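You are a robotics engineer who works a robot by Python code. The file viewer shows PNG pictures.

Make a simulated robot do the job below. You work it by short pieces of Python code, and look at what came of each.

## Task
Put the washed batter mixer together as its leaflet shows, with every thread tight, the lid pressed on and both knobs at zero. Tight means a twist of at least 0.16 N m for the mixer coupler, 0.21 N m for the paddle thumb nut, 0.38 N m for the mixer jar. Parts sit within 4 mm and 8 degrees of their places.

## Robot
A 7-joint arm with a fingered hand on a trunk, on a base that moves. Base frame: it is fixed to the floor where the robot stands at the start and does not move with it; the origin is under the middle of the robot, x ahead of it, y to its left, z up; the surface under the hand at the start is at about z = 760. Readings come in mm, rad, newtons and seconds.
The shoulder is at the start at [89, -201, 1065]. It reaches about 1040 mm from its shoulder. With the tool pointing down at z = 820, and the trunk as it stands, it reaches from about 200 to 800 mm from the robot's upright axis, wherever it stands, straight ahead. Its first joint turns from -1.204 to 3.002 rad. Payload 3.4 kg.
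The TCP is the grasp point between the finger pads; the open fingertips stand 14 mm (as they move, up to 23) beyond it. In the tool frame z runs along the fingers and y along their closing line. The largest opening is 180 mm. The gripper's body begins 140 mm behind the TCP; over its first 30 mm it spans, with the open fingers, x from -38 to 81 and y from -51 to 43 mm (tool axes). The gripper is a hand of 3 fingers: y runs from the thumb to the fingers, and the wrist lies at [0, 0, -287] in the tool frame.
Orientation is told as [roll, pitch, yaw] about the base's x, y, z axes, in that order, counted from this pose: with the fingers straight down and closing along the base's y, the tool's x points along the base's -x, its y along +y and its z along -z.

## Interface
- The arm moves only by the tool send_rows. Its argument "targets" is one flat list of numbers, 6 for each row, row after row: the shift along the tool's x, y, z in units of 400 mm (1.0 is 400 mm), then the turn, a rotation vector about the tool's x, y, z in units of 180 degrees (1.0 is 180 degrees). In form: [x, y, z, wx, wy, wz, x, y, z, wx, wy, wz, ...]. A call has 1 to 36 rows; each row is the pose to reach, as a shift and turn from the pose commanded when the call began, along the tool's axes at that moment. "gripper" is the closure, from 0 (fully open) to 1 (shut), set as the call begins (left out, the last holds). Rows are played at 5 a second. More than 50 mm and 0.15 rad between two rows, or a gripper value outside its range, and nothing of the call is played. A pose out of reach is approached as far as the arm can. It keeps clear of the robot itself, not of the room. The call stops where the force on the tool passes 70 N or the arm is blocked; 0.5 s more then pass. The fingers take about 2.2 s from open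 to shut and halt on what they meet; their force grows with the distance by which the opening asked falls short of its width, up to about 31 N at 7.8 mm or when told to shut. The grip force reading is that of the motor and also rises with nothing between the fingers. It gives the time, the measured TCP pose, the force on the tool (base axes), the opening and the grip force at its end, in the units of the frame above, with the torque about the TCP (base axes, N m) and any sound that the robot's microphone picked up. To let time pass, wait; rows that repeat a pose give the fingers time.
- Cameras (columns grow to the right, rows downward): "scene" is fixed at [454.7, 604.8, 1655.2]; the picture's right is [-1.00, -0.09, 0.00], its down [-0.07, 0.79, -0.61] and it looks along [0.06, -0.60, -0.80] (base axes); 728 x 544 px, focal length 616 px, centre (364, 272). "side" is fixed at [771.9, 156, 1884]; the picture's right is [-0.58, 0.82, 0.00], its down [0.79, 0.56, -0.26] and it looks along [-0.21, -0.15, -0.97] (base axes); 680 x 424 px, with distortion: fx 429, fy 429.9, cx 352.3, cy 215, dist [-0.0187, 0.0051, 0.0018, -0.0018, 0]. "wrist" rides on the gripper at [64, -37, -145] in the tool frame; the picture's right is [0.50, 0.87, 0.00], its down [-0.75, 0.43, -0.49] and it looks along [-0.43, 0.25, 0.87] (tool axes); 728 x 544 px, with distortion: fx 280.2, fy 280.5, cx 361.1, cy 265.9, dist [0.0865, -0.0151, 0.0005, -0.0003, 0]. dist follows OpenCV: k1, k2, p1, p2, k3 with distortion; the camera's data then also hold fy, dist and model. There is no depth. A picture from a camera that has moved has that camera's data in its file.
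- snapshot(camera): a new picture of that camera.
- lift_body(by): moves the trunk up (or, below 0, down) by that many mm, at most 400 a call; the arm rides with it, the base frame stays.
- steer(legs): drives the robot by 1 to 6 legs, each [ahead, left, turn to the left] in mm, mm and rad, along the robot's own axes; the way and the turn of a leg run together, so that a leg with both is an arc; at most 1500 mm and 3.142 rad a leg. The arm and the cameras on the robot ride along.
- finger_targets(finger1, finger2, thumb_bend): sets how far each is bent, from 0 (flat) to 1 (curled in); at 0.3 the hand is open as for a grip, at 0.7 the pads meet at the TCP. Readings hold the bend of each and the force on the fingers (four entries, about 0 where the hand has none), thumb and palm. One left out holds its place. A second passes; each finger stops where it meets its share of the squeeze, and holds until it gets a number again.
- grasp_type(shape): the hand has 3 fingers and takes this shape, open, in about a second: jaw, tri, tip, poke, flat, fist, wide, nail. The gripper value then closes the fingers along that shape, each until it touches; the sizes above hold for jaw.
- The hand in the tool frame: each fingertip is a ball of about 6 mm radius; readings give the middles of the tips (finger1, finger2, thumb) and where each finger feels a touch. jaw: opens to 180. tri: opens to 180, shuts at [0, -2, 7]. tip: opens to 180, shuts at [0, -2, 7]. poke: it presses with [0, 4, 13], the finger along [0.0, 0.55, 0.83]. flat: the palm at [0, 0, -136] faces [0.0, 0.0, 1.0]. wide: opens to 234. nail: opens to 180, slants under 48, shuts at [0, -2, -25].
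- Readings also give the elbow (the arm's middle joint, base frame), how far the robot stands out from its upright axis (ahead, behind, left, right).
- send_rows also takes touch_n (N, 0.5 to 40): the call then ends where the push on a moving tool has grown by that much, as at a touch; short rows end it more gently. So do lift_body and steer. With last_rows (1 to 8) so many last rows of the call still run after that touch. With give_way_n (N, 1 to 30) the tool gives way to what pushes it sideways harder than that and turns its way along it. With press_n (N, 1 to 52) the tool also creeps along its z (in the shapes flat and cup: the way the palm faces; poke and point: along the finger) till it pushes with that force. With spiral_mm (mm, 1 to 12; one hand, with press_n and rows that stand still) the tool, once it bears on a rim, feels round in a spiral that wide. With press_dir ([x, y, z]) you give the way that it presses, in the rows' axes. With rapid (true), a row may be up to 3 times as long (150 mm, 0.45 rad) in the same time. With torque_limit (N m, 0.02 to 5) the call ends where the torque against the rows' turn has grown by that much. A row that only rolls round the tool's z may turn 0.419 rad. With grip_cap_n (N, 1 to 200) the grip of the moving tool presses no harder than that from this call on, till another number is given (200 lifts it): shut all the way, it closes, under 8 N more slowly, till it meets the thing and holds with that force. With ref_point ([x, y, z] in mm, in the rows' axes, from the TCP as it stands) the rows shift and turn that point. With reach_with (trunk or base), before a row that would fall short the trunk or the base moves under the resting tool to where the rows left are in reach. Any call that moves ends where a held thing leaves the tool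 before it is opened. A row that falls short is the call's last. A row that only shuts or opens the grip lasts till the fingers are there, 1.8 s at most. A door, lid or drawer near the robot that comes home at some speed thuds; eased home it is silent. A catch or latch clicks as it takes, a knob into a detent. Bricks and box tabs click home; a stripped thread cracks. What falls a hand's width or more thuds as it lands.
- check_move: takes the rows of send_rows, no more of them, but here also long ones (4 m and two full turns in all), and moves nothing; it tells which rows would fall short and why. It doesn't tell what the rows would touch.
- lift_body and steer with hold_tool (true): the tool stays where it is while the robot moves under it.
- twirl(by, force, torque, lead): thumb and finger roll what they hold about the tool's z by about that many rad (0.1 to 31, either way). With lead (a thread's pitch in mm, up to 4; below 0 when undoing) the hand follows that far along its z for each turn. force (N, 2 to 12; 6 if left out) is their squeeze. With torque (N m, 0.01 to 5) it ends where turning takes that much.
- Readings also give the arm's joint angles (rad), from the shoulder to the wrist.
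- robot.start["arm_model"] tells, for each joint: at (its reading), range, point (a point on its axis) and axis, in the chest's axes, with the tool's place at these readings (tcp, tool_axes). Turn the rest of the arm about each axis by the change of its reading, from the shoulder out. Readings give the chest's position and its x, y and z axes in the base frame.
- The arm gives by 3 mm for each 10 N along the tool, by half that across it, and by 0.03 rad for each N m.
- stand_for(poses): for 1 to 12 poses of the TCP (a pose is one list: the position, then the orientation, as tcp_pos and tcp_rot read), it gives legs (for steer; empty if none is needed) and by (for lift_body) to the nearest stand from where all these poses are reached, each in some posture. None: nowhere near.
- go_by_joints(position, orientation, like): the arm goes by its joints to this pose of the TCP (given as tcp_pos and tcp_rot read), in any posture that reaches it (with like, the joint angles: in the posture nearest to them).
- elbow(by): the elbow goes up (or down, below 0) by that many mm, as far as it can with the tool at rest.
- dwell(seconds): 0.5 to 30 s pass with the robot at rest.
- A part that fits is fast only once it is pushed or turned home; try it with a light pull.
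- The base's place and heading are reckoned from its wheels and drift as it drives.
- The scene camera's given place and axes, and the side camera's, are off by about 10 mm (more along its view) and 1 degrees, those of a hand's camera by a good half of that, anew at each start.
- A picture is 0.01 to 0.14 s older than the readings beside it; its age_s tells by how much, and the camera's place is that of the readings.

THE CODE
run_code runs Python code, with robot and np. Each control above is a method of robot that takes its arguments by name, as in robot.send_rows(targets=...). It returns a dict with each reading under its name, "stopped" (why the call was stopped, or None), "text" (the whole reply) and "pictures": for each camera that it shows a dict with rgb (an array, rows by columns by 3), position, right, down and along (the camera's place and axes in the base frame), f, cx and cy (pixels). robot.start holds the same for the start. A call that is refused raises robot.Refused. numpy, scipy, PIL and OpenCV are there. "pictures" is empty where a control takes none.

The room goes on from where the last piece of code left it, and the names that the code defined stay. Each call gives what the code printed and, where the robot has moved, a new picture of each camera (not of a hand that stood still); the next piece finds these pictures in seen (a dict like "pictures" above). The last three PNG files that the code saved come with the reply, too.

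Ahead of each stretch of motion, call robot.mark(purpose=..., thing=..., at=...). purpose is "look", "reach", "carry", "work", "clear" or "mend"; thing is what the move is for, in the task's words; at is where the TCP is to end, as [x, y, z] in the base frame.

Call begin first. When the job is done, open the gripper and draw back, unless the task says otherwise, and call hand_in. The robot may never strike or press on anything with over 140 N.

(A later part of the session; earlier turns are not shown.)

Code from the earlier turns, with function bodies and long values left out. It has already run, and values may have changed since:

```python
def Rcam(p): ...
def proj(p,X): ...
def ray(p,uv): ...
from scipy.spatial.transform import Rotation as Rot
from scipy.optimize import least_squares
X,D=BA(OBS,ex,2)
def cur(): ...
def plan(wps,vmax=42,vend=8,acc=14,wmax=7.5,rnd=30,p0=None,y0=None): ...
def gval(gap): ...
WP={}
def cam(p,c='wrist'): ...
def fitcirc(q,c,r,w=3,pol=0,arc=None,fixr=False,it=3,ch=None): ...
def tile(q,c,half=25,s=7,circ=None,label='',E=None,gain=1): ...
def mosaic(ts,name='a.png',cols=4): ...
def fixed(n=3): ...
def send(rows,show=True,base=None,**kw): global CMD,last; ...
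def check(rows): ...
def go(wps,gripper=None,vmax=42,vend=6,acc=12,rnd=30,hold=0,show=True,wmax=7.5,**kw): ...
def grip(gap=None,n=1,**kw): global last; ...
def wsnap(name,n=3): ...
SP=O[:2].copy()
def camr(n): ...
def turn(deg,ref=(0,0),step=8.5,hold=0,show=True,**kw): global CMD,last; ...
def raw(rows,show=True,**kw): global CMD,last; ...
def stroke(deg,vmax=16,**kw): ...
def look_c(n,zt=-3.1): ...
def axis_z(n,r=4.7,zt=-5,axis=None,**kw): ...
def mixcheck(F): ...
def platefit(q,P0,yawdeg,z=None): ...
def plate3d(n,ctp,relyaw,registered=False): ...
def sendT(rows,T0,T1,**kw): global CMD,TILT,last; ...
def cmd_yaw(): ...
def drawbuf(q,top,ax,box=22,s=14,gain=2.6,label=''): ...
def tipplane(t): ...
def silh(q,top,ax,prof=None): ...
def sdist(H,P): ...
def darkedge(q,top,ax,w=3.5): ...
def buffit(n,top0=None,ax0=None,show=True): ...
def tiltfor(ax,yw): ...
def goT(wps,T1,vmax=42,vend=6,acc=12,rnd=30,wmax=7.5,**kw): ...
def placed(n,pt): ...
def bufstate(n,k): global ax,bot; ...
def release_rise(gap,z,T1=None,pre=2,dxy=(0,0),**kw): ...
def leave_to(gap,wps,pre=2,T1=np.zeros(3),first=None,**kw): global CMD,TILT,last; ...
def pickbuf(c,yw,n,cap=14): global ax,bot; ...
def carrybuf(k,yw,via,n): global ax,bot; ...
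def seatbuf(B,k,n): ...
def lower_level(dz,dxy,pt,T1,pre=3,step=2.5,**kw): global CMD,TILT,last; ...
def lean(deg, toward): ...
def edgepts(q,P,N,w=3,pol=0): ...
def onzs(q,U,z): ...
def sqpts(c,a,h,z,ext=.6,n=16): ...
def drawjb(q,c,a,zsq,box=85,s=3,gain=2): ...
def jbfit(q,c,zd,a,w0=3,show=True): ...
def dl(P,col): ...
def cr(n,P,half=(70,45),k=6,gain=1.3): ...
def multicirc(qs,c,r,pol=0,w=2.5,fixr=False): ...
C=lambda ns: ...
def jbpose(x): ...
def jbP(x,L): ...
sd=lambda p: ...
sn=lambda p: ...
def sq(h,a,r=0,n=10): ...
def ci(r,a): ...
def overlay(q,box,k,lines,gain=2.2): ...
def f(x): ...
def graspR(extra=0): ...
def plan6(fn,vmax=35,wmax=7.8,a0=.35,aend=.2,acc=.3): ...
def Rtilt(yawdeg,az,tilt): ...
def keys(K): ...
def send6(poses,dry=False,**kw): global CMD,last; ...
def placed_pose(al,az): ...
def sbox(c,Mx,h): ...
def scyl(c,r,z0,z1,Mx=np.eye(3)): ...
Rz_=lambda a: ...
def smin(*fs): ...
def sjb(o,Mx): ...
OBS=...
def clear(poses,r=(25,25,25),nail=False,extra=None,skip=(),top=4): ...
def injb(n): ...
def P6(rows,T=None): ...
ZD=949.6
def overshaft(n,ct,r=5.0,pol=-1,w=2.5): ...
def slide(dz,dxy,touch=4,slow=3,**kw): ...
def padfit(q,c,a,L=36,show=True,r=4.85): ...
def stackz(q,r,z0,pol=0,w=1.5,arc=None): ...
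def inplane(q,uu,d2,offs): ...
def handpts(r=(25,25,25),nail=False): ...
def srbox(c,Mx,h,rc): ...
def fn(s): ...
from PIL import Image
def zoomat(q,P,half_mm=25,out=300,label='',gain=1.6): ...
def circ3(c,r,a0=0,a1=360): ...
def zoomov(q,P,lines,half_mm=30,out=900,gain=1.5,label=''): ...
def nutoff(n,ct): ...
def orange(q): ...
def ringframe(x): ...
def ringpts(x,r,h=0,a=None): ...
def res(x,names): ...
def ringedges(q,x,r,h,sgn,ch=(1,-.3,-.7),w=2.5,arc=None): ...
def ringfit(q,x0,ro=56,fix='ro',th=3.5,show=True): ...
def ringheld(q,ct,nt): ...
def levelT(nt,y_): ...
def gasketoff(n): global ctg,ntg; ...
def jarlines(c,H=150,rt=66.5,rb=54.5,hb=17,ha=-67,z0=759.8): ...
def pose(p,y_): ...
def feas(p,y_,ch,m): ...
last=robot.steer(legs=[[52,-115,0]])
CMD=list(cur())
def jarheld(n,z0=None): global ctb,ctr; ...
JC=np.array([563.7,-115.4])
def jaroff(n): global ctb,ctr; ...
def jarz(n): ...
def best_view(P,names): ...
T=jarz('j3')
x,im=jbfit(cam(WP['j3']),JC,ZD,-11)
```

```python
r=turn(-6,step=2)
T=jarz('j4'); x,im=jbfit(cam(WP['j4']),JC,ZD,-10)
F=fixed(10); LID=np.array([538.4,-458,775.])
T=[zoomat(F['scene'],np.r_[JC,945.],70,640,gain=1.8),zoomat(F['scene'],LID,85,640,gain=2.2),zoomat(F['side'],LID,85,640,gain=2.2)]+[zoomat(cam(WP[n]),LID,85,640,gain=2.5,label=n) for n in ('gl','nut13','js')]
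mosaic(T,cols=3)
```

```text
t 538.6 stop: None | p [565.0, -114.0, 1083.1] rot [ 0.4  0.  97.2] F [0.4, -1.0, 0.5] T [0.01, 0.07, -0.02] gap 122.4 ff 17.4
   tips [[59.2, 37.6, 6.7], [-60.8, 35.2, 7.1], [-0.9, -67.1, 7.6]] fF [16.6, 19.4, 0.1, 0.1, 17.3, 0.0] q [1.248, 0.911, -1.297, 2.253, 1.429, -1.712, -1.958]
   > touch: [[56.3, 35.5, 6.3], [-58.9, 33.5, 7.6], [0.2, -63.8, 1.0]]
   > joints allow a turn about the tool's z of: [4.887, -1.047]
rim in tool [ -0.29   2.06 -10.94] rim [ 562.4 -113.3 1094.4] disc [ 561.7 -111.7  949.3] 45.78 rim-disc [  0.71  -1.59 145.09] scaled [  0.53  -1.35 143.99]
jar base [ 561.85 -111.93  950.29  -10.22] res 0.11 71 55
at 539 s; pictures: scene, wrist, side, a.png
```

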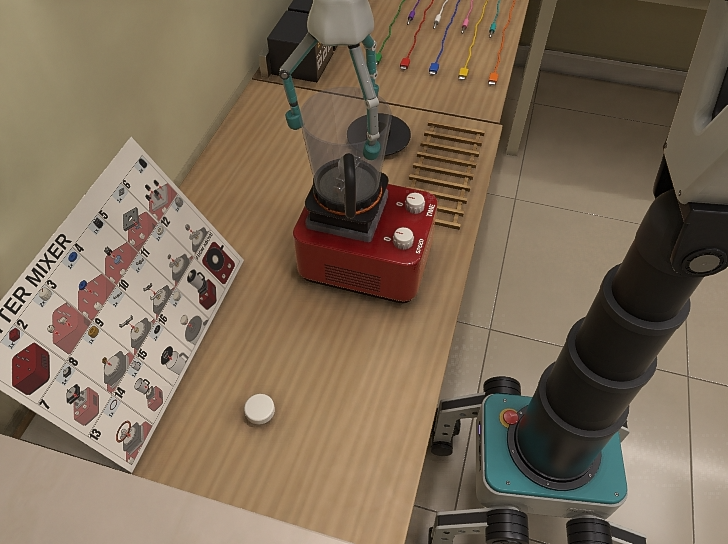

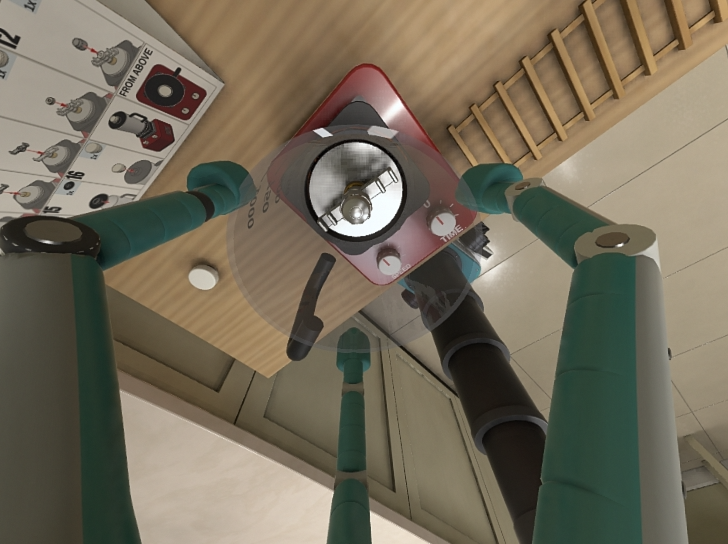

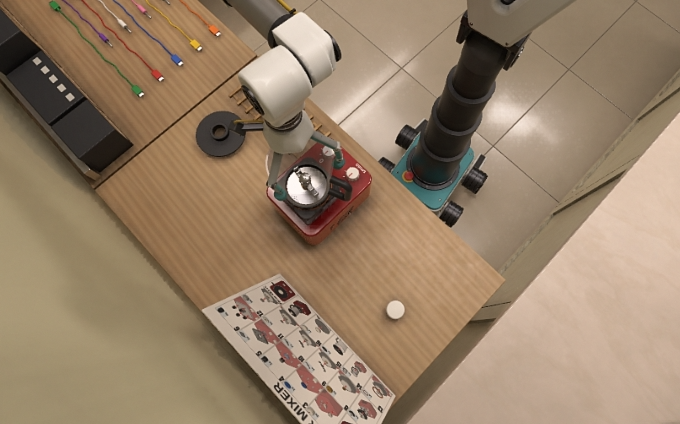

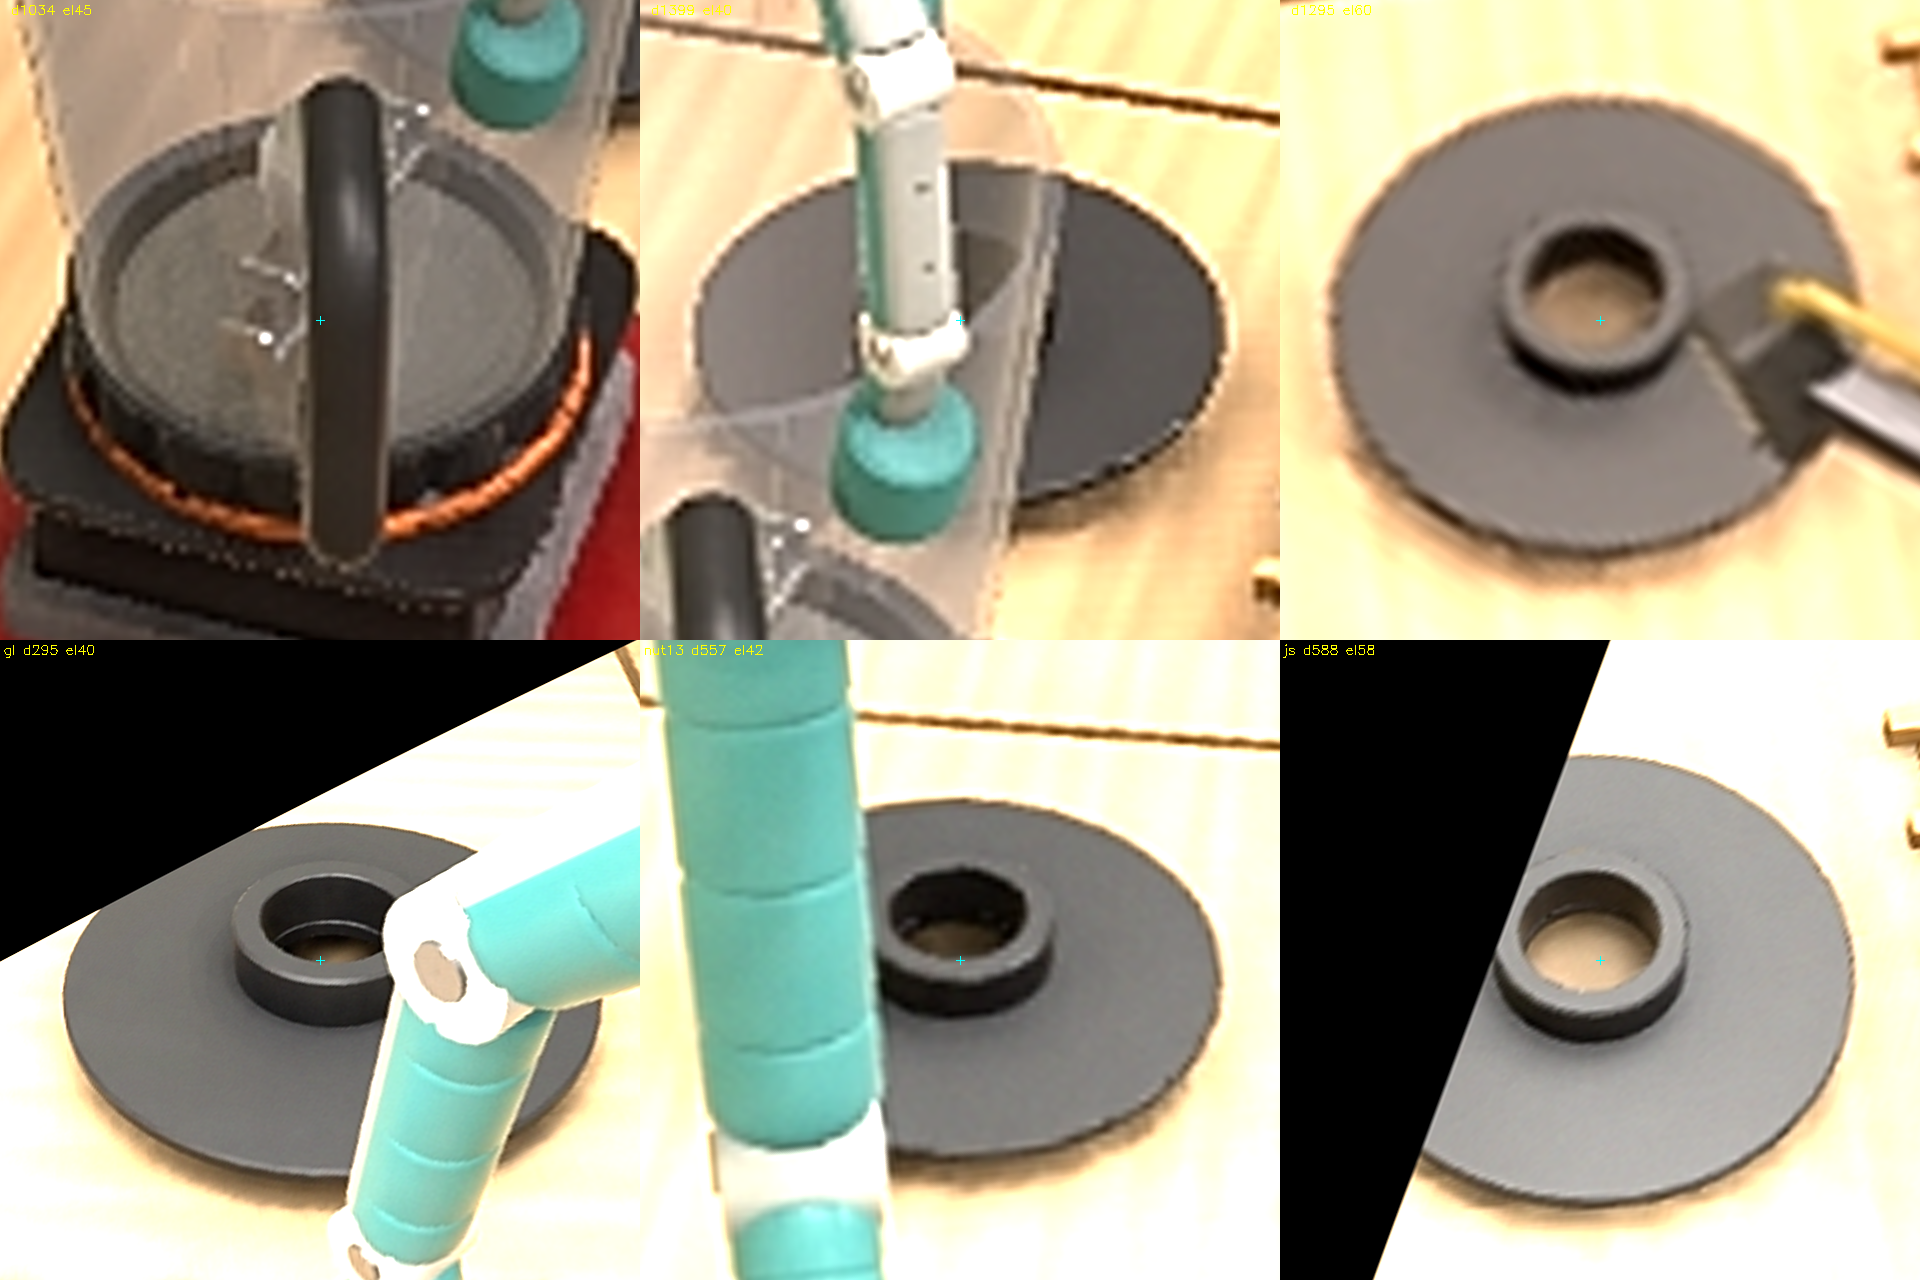

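```python
def relbase(n,a=-10):
    q=cam(WP[n]); x,_=jbfit(q,JC,ZD,a,show=False); d=[]
    for k in ('kS','kT'):
        c,r_,E,e=fitcirc(q,X[k]+[0,0,x[2]-949.4],14.8,w=4,pol=1); d.append(((c-X[k])[:2],r_,e))
    print(n,'base',np.round(x,1),'knobs',[(np.round(a_,1),round(b_,1),round(c_,2)) for a_,b_,c_ in d],'base-SP-knobshift',np.round(x[:2]-SP[:2]-np.mean([a_[0] for a_ in d],0),1))
for n,a in (('w_rel',-10),('nutr',-12.6),('gs',-12.6),('gr',-12.6),('js',-12.6),('j2h',-12.6),('j2',-7.6),('j3',-13),('j4',-10)):
    try: relbase(n,a)
    except Exception as ex: print(n,ex)
mixcheck(F)
```

```text
w_rel base [ 565.3 -115.2  948.6   -9.7] knobs [(array([ 1.1, -1.9]), 15.0, 0.1), (array([ 1.1, -1.7]), 15.0, 0.1)] base-SP-knobshift [0.7 1.3]
nutr base [ 563.3 -116.5  949.4  -12.6] knobs [(array([-0.2, -1.8]), 14.9, 0.09), (array([-0.3, -1.8]), 14.9, 0.12)] base-SP-knobshift [ 0.1 -0.1]
gs base [ 564.9 -115.6  948.5  -12.7] knobs [(array([ 1.3, -0.9]), 15.0, 0.07), (array([ 1.4, -0.8]), 15.0, 0.11)] base-SP-knobshift [ 0.1 -0.1]
gr base [ 564.2 -116.   949.5  -12.7] knobs [(array([ 0.6, -0.9]), 15.0, 0.11), (array([ 0.4, -0.9]), 15.0, 0.11)] base-SP-knobshift [ 0.3 -0.4]
js base [ 563.8 -114.9  948.   -12.9] knobs [(array([ 0. , -0.7]), 14.6, 0.19), (array([ 0.3, -0.7]), 14.7, 0.15)] base-SP-knobshift [0.2 0.5]
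j2h base [ 562.6 -115.3  950.7  -12.1] knobs [(array([-1.2, -1.2]), 14.6, 0.11), (array([-0.8, -1.2]), 14.8, 0.11)] base-SP-knobshift [0.2 0.5]
j2 base [ 563.2 -113.2  949.6   -7.6] knobs [(array([-0.2, -0.7]), 14.7, 0.15), (array([ 0.9, -0.7]), 14.8, 0.2)] base-SP-knobshift [-0.6  2.1]
j3 base [ 563.  -113.7  949.4  -12.9] knobs [(array([-0.3,  0.9]), 14.6, 0.19), (array([-0.5,  1.1]), 14.8, 0.14)] base-SP-knobshift [-0.  -0.1]
j4 base [ 561.9 -111.9  950.3  -10.2] knobs [(array([-0.7,  1.1]), 14.6, 0.1), (array([-0.6,  1.2]), 14.8, 0.12)] base-SP-knobshift [-1.   1.5]
scene [('kS', array([-0.2, -1.1]), 0.11), ('kT', array([-0. , -0.9]), 0.11), ('zS', array([ 0. , -0.4]), 0.86), ('zT', array([-0.4, -0.4]), 0.81)]
side [('kS', array([-1.1, -1.1]), 0.21), ('kT', array([-0.8, -1.2]), 0.21), ('zS', array([-0.9,  0.8]), 0.3), ('zT', array([-0.2, -1.1]), 0.76)]
at 539 s; pictures: none, as the robot has not moved
```

```python
def lidlines(c,zp=773,rp=70,zc=787,rc=25,ri=19,z0=759.8):
    return [(circ3(np.r_[c,zp],rp),(0,255,0)),(circ3(np.r_[c,zp],rc),(0,200,255)),(circ3(np.r_[c,zc],rc),(255,0,0)),(circ3(np.r_[c,zc],ri),(255,0,0))]
names=('gl','gh','jh','js0','js','j2h')
VV={n:cam(WP[n]) for n in names}
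def fit_multi(VV,x0,w=2.5,pol=0):
    x=np.array(x0,float); an=np.radians(np.arange(0,360,5)); N=np.c_[np.cos(an),np.sin(an),0*an]
    for ww in (w,1.5):
        D_=[]
        for n,q in VV.items():
            U,ok=edgepts(q,x[:3]+x[3]*N,N,ww,pol=pol)
            if len(U)>5: D_.append((q['position'],ray(q,U)))
        f_=lambda y:np.concatenate([np.linalg.norm((o+d*((y[2]-o[2])/d[:,2])[:,None])[:,:2]-y[:2],axis=1)-y[3] for o,d in D_])
        s=least_squares(f_,x,loss='cauchy',f_scale=.4); x=s.x
    print(np.round(x,2),np.median(np.abs(s.fun)).round(2)); return x
xp=fit_multi(VV,[539,-459,773,70],4,-1); xi=fit_multi(VV,[*xp[:2],787,19],2.5,-1)
mosaic([zoomov(VV[n],np.r_[xp[:2],778],lidlines(xp[:2],xp[2],xp[3],xi[2],25,xi[3]),80,640,2.4,n) for n in names],cols=3)
```

```text
[ 540.16 -459.81  771.69   71.42] 0.56
[ 539.96 -461.07  787.8    18.7 ] 0.41
at 539 s; pictures: a.png
```

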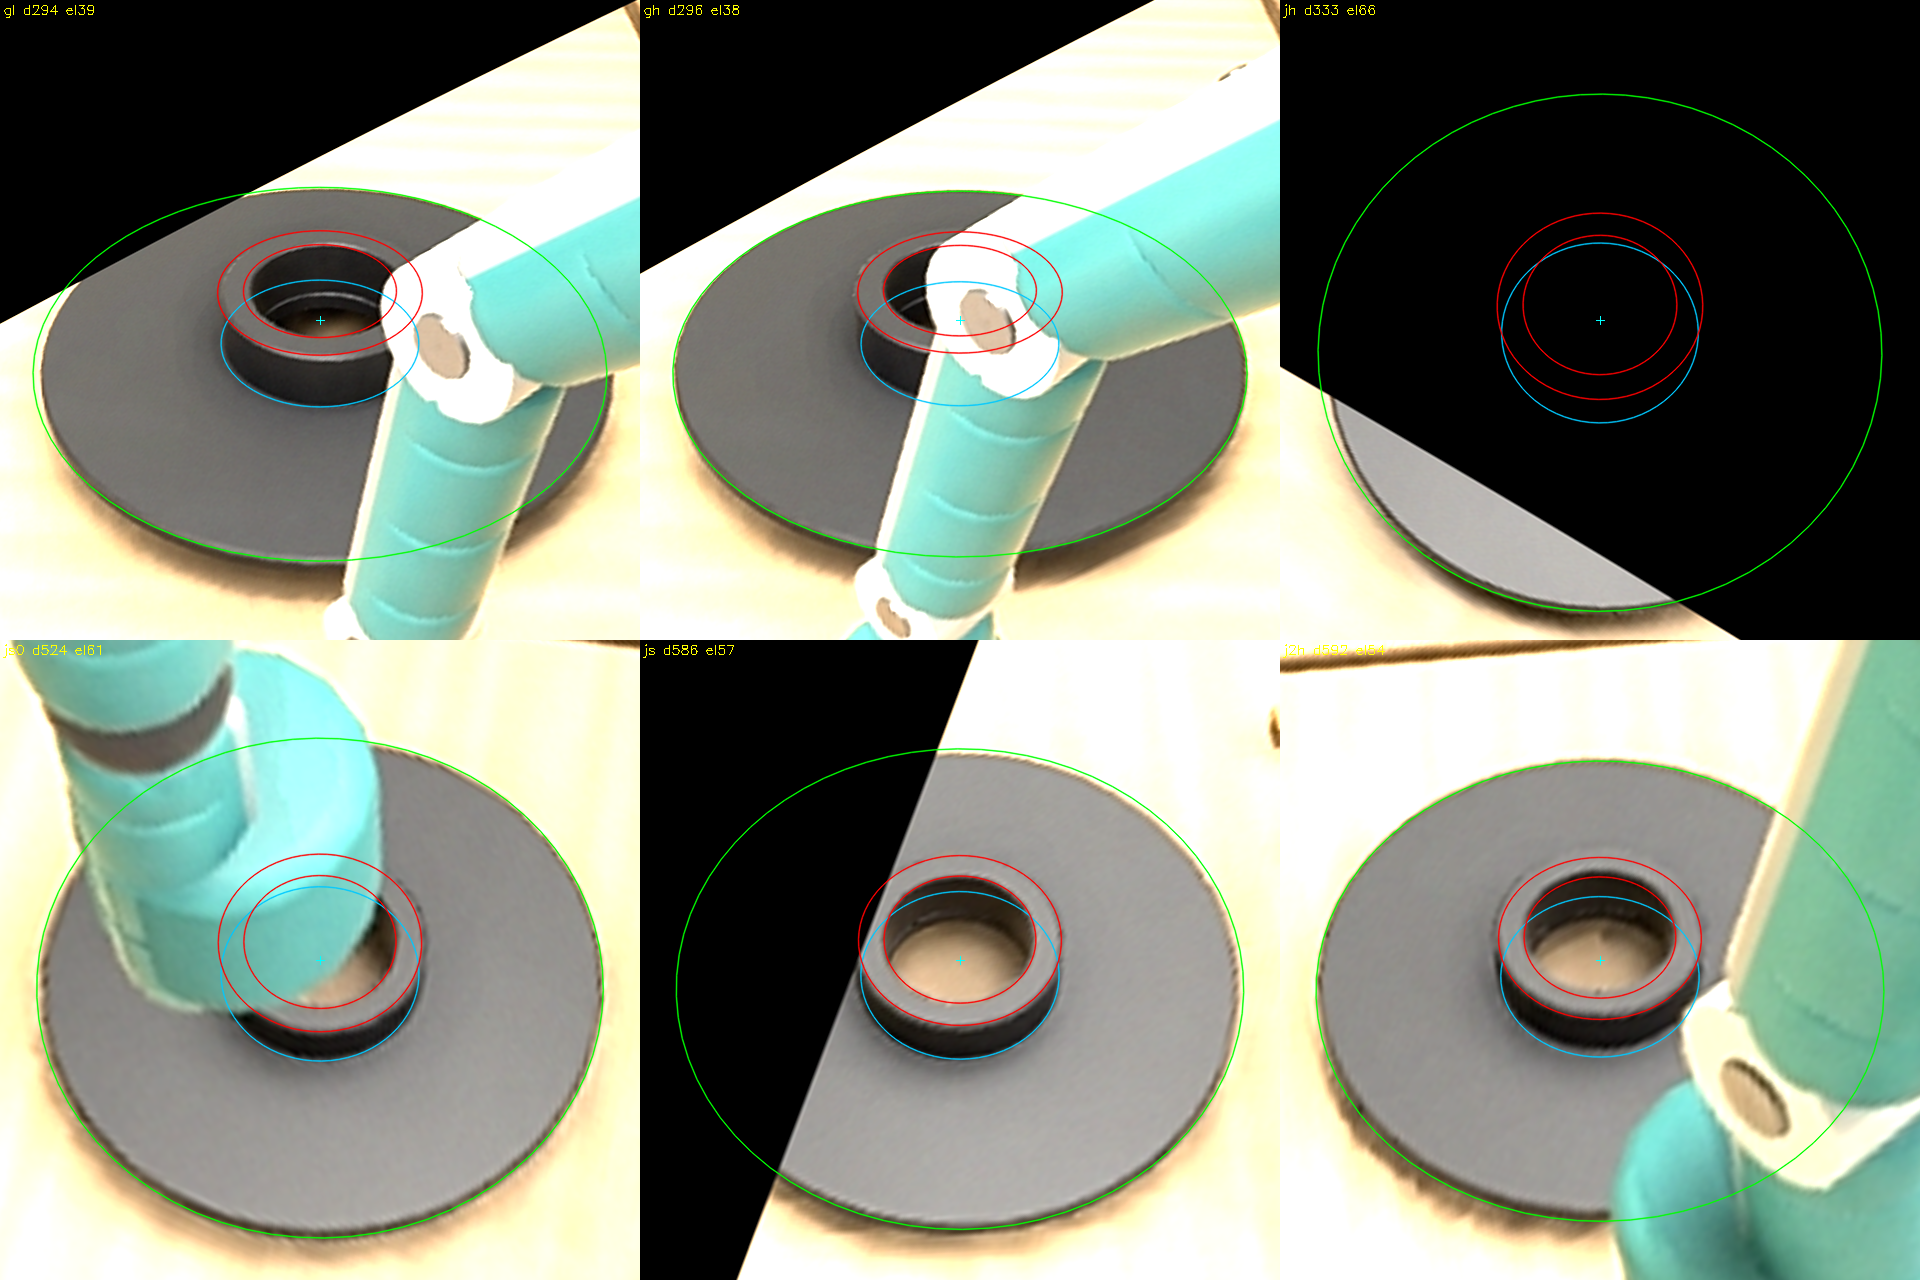

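```python
TILT=np.zeros(3); LID=np.array([540.0,-460.0])
OBS['jar']=smin(scyl(JC,68,945,1095),sbox(np.r_[JC+88*np.array([np.cos(np.radians(100)),np.sin(np.radians(100))]),1035],Rot.from_euler('z',100,degrees=True).as_matrix(),np.array([24,10,52])))
robot.mark(purpose="clear",thing="mixer jar",at=[565,-114,1130])
r=raw([[0,0,-z/400,0,0,0] for z in (.3,1,3,14,32,47)],gripper=float(gval(150)))
T=jarz('jr') if False else None
wsnap('jr'); q=cam(WP['jr']); c1,r1,E1,e_1=fitcirc(q,np.r_[JC,1094],66.8,w=3.0,pol=0); print('rim',np.round(c1,1),round(r1,2)); relbase('jr')
yw=40
wps=[((556,-290,1132),75),(np.r_[LID,1000]+[0,25,0],50),(np.r_[LID,870],yw),(np.r_[LID,816],yw)]
rows=plan(wps,vmax=42,vend=6,acc=12,rnd=60,p0=CMD[0],y0=cmd_yaw())
for i,r_ in enumerate(rows):
    rr=max(42,81-(i*0.2)/2.2*90); print(np.round(r_[0]),round(r_[1]),round(rr),end=' '); clear([r_],r=(rr,)*3,skip=('lid',),top=2)
print(check(rows))
```

```text
t 541.1 stop: None | p [565.4, -115.3, 1130.8] rot [ 0.3  0.  97.3] F [0.2, -0.4, -0.3] T [-0.04, 0.02, -0.01] gap 148.6 ff 0.1
   tips [[69.8, 41.4, 6.9], [-71.4, 40.6, 7.2], [0.3, -81.8, 6.6]] fF [0.0, 0.0, 0.0, 0.0, 0.0, 0.0] q [1.321, 0.909, -1.236, 2.258, 1.538, -1.777, -1.944]
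   > joints allow a turn about the tool's z of: [4.887, -1.047]
rim [ 560.3 -115.4 1094. ] 66.4
jr base [ 561.4 -112.1  950.8  -10.1] knobs [(array([-1. ,  0.6]), 14.5, 0.19), (array([-0.8,  1. ]), 14.7, 0.1)] base-SP-knobshift [-1.1  1.7]
[ 565. -126. 1131.] 96 81 clearance [('jar', (21.6, 0, 20)), ('stack', (121.4, 0, 20))]
[ 564. -149. 1131.] 93 73 clearance [('jar', (21.5, 0, 20)), ('stack', (113.2, 0, 20))]
[ 562. -182. 1131.] 89 65 clearance [('jar', (21.8, 0, 20)), ('stack', (110.4, 0, 20))]
[ 560. -221. 1132.] 84 56 clearance [('jar', (22.0, 0, 20)), ('stack', (117.8, 0, 20))]
[ 557. -260. 1129.] 79 48 clearance [('jar', (35.6, 0, 20)), ('stack', (135.9, 0, 20))]
[ 555. -297. 1117.] 73 42 clearance [('jar', (64.4, 0, 24)), ('stack', (151.4, 0, 20))]
[ 552. -330. 1095.] 68 42 clearance [('jar', (84.0, 0, 33)), ('stack', (159.1, 0, 23))]
[ 548. -359. 1069.] 63 42 clearance [('jar', (95.4, 0, 34)), ('stack', (167.8, 0, 24))]
[ 545. -388. 1043.] 58 42 clearance [('jar', (116.9, 0, 34)), ('stack', (183.5, 0, 32))]
[ 542. -414. 1014.] 53 42 clearance [('jar', (143.0, 0, 34)), ('stack', (191.6, 0, 34))]
[ 541. -434.  981.] 49 42 clearance [('jar', (163.4, 0, 34)), ('stack', (198.2, 0, 34))]
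[ 540. -446.  944.] 46 42 clearance [('table', (169.2, 0, 0)), ('jar', (176.1, 0, 34))]
[ 540. -453.  905.] 43 42 clearance [('table', (130.8, 0, 0)), ('mixer', (183.0, 0, 34))]
[ 540. -459.  866.] 41 42 clearance [('table', (92.0, 0, 0)), ('mixer', (175.1, 0, 34))]
[ 540. -460.  838.] 40 42 clearance [('table', (64.1, 0, 0)), ('mixer', (171.6, 0, 34))]
[ 540. -460.  822.] 40 42 clearance [('table', (47.3, 0, 0)), ('mixer', (170.7, 0, 34))]
[ 540. -460.  816.] 40 42 clearance [('table', (41.7, 0, 0)), ('mixer', (170.7, 0, 34))]
every row is in reach
at 541 s; pictures: scene, wrist, side
```

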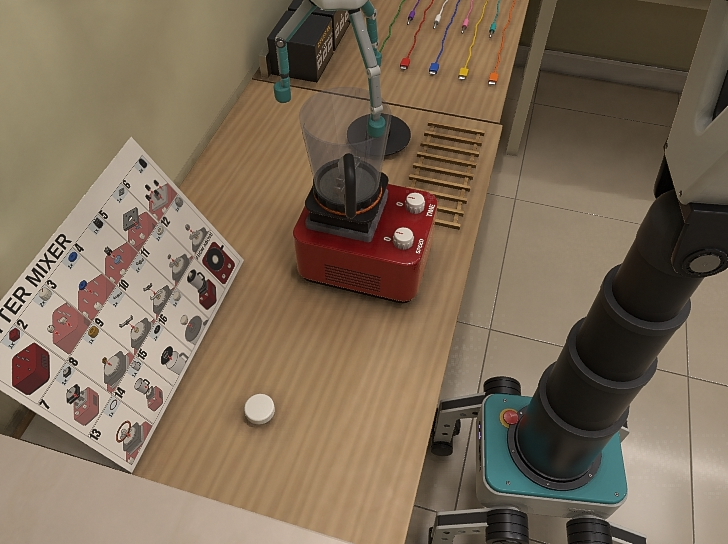

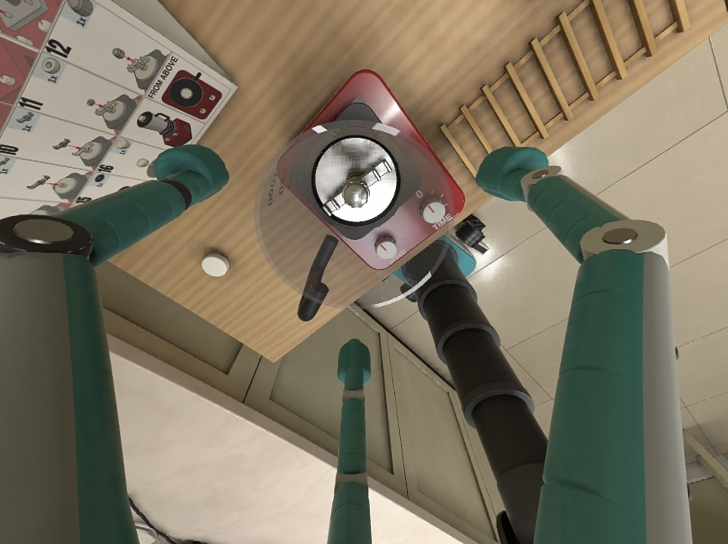

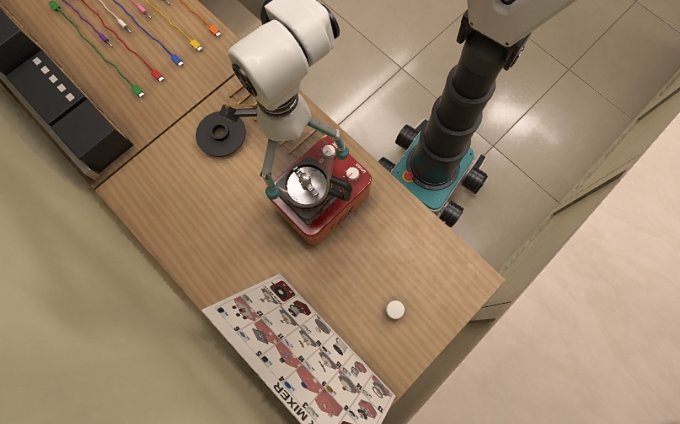

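```python
robot.mark(purpose="reach",thing="lid",at=[540,-460,816])
r=go(wps,rnd=60,gripper=float(gval(68)))
wsnap('lh'); q=cam(WP['lh']); p_,R_=q['tcp']
ci,ri,Ei,ei=fitcirc(q,np.r_[LID,787.6],18.7,w=3,pol=-1); cp_,rp,Ep,ep=fitcirc(q,np.r_[LID,773.0],70.5,w=3.5,pol=-1)
print('hole',np.round(ci,2),round(ri,2),round(ei,2),'plate',np.round(cp_,2),round(rp,2),round(ep,2),'tcp',np.round(p_,1))
mosaic([zoomov(q,np.r_[LID,780],lidlines(cp_[:2],773,rp,787.6,25,ri),80,1000,2.2)])
```

```text
t 545.0 stop: None | p [540.4, -459.8, 814.5] rot [-0.2  0.1 40.3] F [0.1, 0.8, 0.0] T [-0.05, 0.0, 0.01] gap 67.4 ff 0.0
   tips [[34.4, 19.8, 6.8], [-35.0, 20.1, 7.2], [-0.1, -40.1, 7.5]] fF [0.0, 0.1, 0.0, 0.0, 0.0, 0.1] q [0.813, 1.271, -1.461, 1.655, 1.251, -0.986, -1.798]
   > joints allow a turn about the tool's z of: [4.887, -1.222]
   err [ 0.4  0.2 -1.5]
hole [ 539.95 -458.97  787.6 ] 19.07 0.2 plate [ 539.84 -459.46  773.  ] 70.78 0.01 tcp [ 540.6 -459.4  814.8]
at 545 s; pictures: scene, wrist, side, a.png
```

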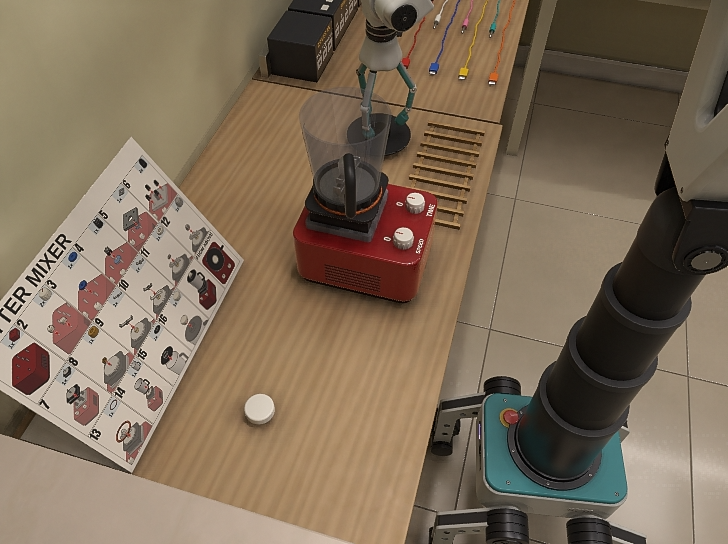

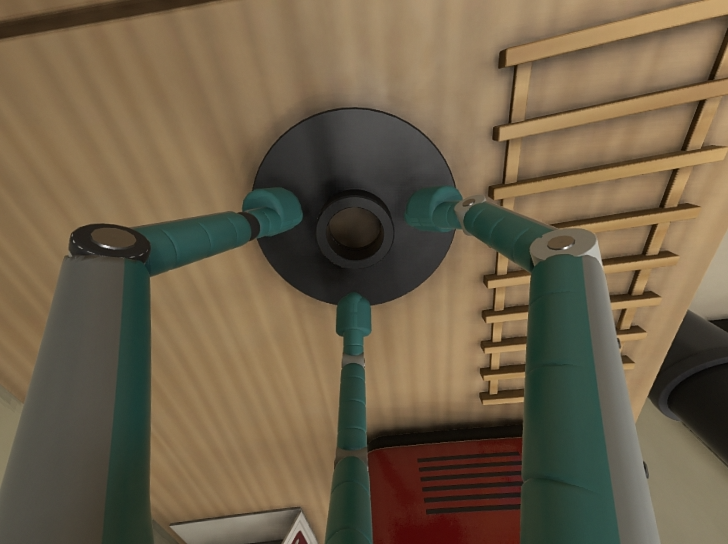

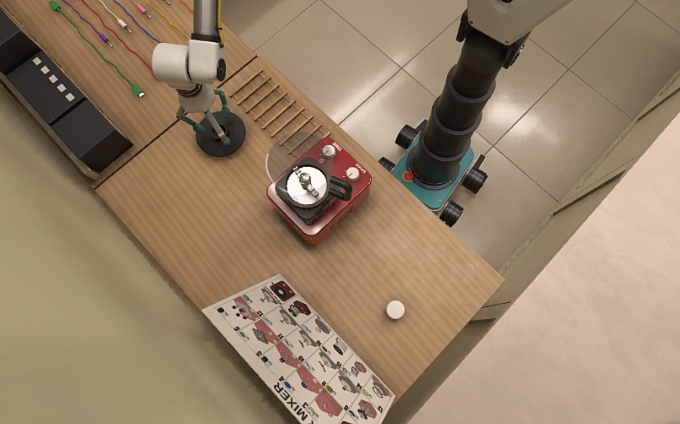

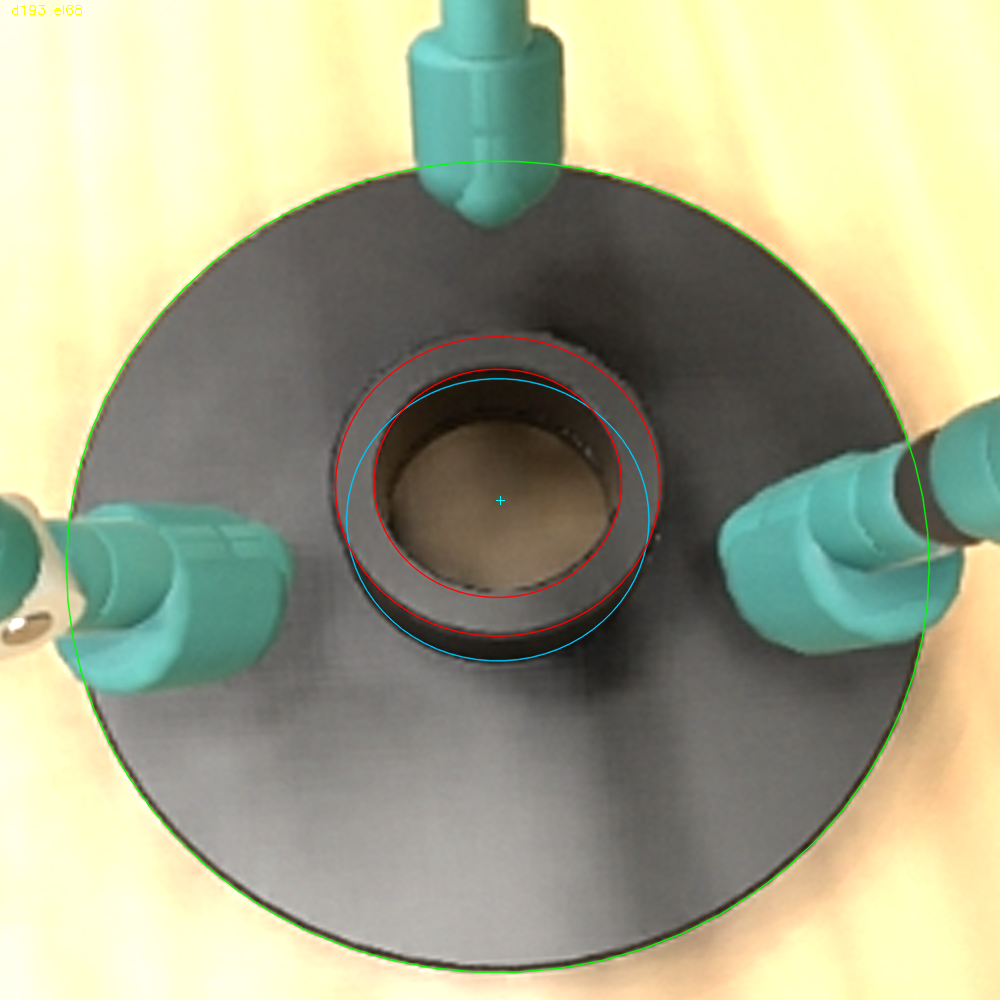

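```python
robot.mark(purpose="reach",thing="lid",at=[540.4,-459.5,789])
p0=CMD[0].copy()
r=send([(p0+[0,0,-z],yw) for z in (6,15,22,25.2)],gripper=float(gval(58)))
r=grip(None,grip_cap_n=14)
def lidheld(n,cl):
    wsnap(n); q=cam(WP[n]); p_,R_=q['tcp']; nn=-R_[:,2]
    x=np.r_[p_+R_@cl,nn[0]/nn[2],nn[1]/nn[2]]; o=q['position']; an=np.arange(0,360,4.)
    for w in (3,1.5):
        P=ringpts(x,70.7,0,an); N=(P-x[:3])/70.7; U,ok=edgepts(q,P,N,w,pol=0); d=ray(q,U)
        def f_(y):
            c,e1_,e2_,n_=ringframe(y); Pp=o+d*(((c-o)@n_)/(d@n_))[:,None]; return np.linalg.norm(Pp-c,axis=1)-70.75
        s=least_squares(f_,x,loss='cauchy',f_scale=.25,x_scale=[1,1,1,.02,.02]); x=s.x
    ct=R_.T@(x[:3]-p_); nt=R_.T@ringframe(x)[3]; print('lid',np.round(x,3),'res',np.median(np.abs(s.fun)).round(2),len(U),'in tool',np.round(ct,2),np.round(nt,3)); return q,x,ct,nt
q,x,ctl,ntl=lidheld('lg',np.array([.4,.8,cur()[0][2]-773]))
```

```text
t 546.2 stop: None | p [540.4, -459.4, 789.9] rot [-0.2  0.1 40.3] F [-0.3, 0.6, -0.1] T [-0.02, -0.02, 0.01] gap 59.2 ff 0.0
   tips [[30.7, 18.0, 6.3], [-31.0, 18.4, 7.1], [0.3, -36.5, 6.9]] fF [0.0, 0.0, 0.1, 0.0, 0.1, 0.0] q [0.784, 1.229, -1.468, 1.595, 1.241, -0.946, -1.806]
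   > joints allow a turn about the tool's z of: [4.887, -1.222]
   err [ 0.4  0.6 -0.9]
t 547.3 stop: None | p [540.6, -459.6, 789.7] rot [-0.2  0.1 40.3] F [0.4, -0.2, -0.8] T [0.06, 0.03, 0.02] gap 47.1 ff 13.8
   tips [[26.4, 15.7, 6.7], [-24.4, 15.7, 7.5], [0.2, -27.1, 7.3]] fF [9.4, 9.4, 0.0, 0.0, 10.1, 0.0] q [0.784, 1.229, -1.468, 1.595, 1.241, -0.946, -1.805]
   > mean force: [0.17, 0.06, 0.28]
   > touch: [[23.1, 12.9, 7.3], [-23.1, 12.5, 6.7], [-0.6, -23.6, 6.3]]
   > joints allow a turn about the tool's z of: [4.887, -1.222]
lid [ 539.532 -459.539  770.969   -0.002    0.001] res 0.05 77 in tool [ 0.62  1.23 16.38] [ 0.003 -0.003 -1.   ]
at 547 s; pictures: scene, wrist, side
```

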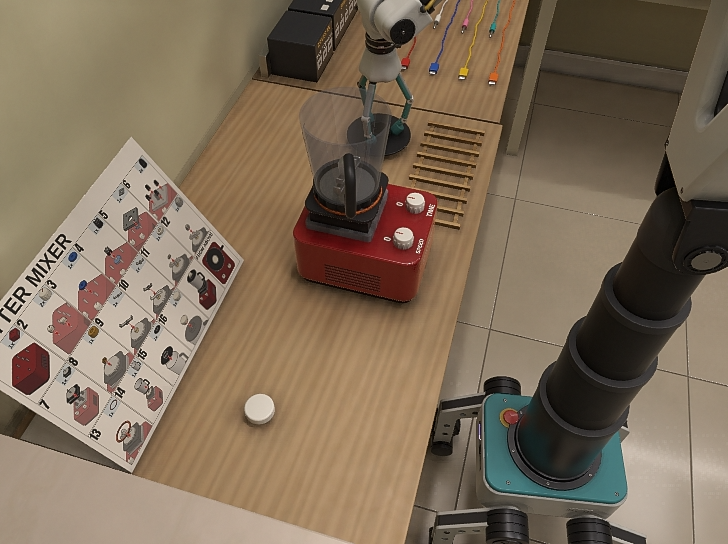

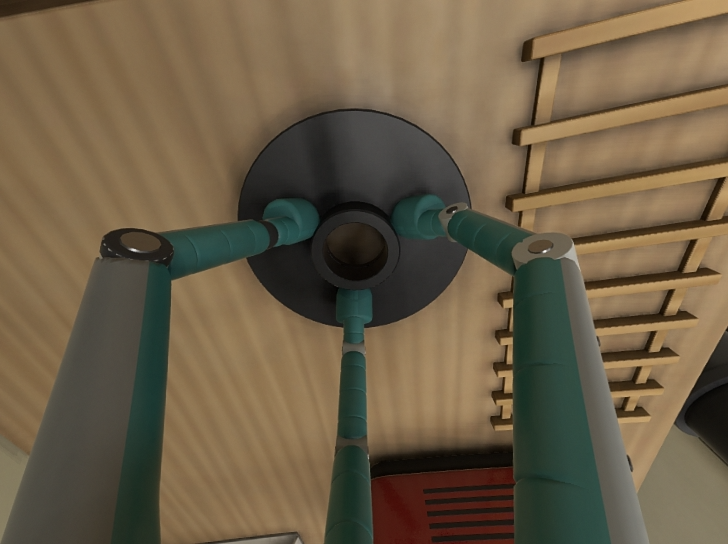

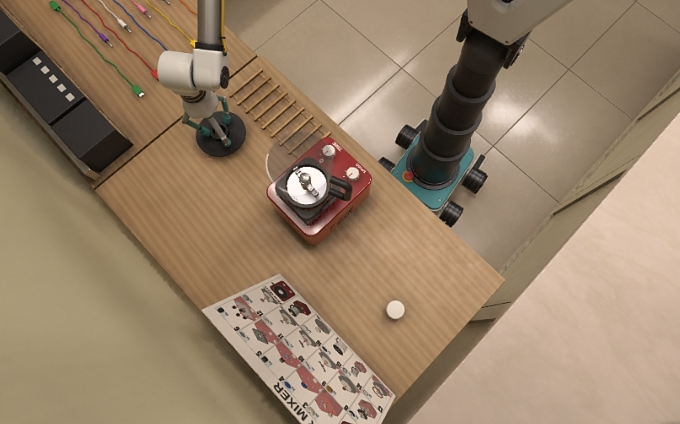

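```python
T=[]
def knobshift(q,dz=0):
    d=[]
    for k in ('kS','kT'):
        c,r_,E,e=fitcirc(q,X[k]+[0,0,dz],14.8,w=4,pol=1); d.append((c-X[k])[:2])
    return np.array(d)
for n in ('jr','j4','j2h'):
    q=cam(WP[n]); c1,r1,E1,e_1=fitcirc(q,np.r_[562.3,-113.5,1094.5],67.0,w=1.5,pol=0); o_=q['position']; c1b=o_+(c1-o_)*66.8/r1
    ks=knobshift(q,c1b[2]-1093.6); print(n,np.round(c1,2),round(r1,2),round(e_1,2),len(E1),'scaled',np.round(c1b,2),'knobs',np.round(ks.mean(0),2),'rim-knobshift',np.round(c1b[:2]-ks.mean(0),2))
    T.append(tile(q,c1,75,4,[(c1,r1)],n,E1,gain=1.5))
F=fixed(10)
for cn in F:
    c1,r1,E1,e_1=fitcirc(F[cn],np.r_[562.8,-114,1093.6],66.5,w=3,pol=0); print(cn,np.round(c1,1),round(r1,1),round(e_1,2),len(E1),np.round(knobshift(F[cn]).mean(0),1)); T.append(tile(F[cn],c1,75,4,[(c1,r1)],cn,E1,gain=1.3))
mosaic(T,cols=3)
```

```text
jr [ 562.11 -113.31 1094.5 ] 67.12 0.09 62 scaled [ 562.32 -113.6  1095.35] knobs [-0.77  0.72] rim-knobshift [ 563.09 -114.33]
j4 [ 562.39 -113.37 1094.5 ] 66.75 0.1 62 scaled [ 562.36 -113.32 1094.4 ] knobs [-0.67  1.19] rim-knobshift [ 563.03 -114.51]
j2h [ 562.05 -114.16 1094.5 ] 65.69 0.43 66 scaled [ 560.81 -114.03 1091.81] knobs [-2.6  -0.96] rim-knobshift [ 563.4  -113.07]
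scene [ 562.3 -114.5 1093.6] 66.5 0.66 66 [-0.1 -1. ]
side [ 560.  -112.4 1093.6] 66.4 0.39 48 [-1. -1.]
at 547 s; pictures: a.png
```

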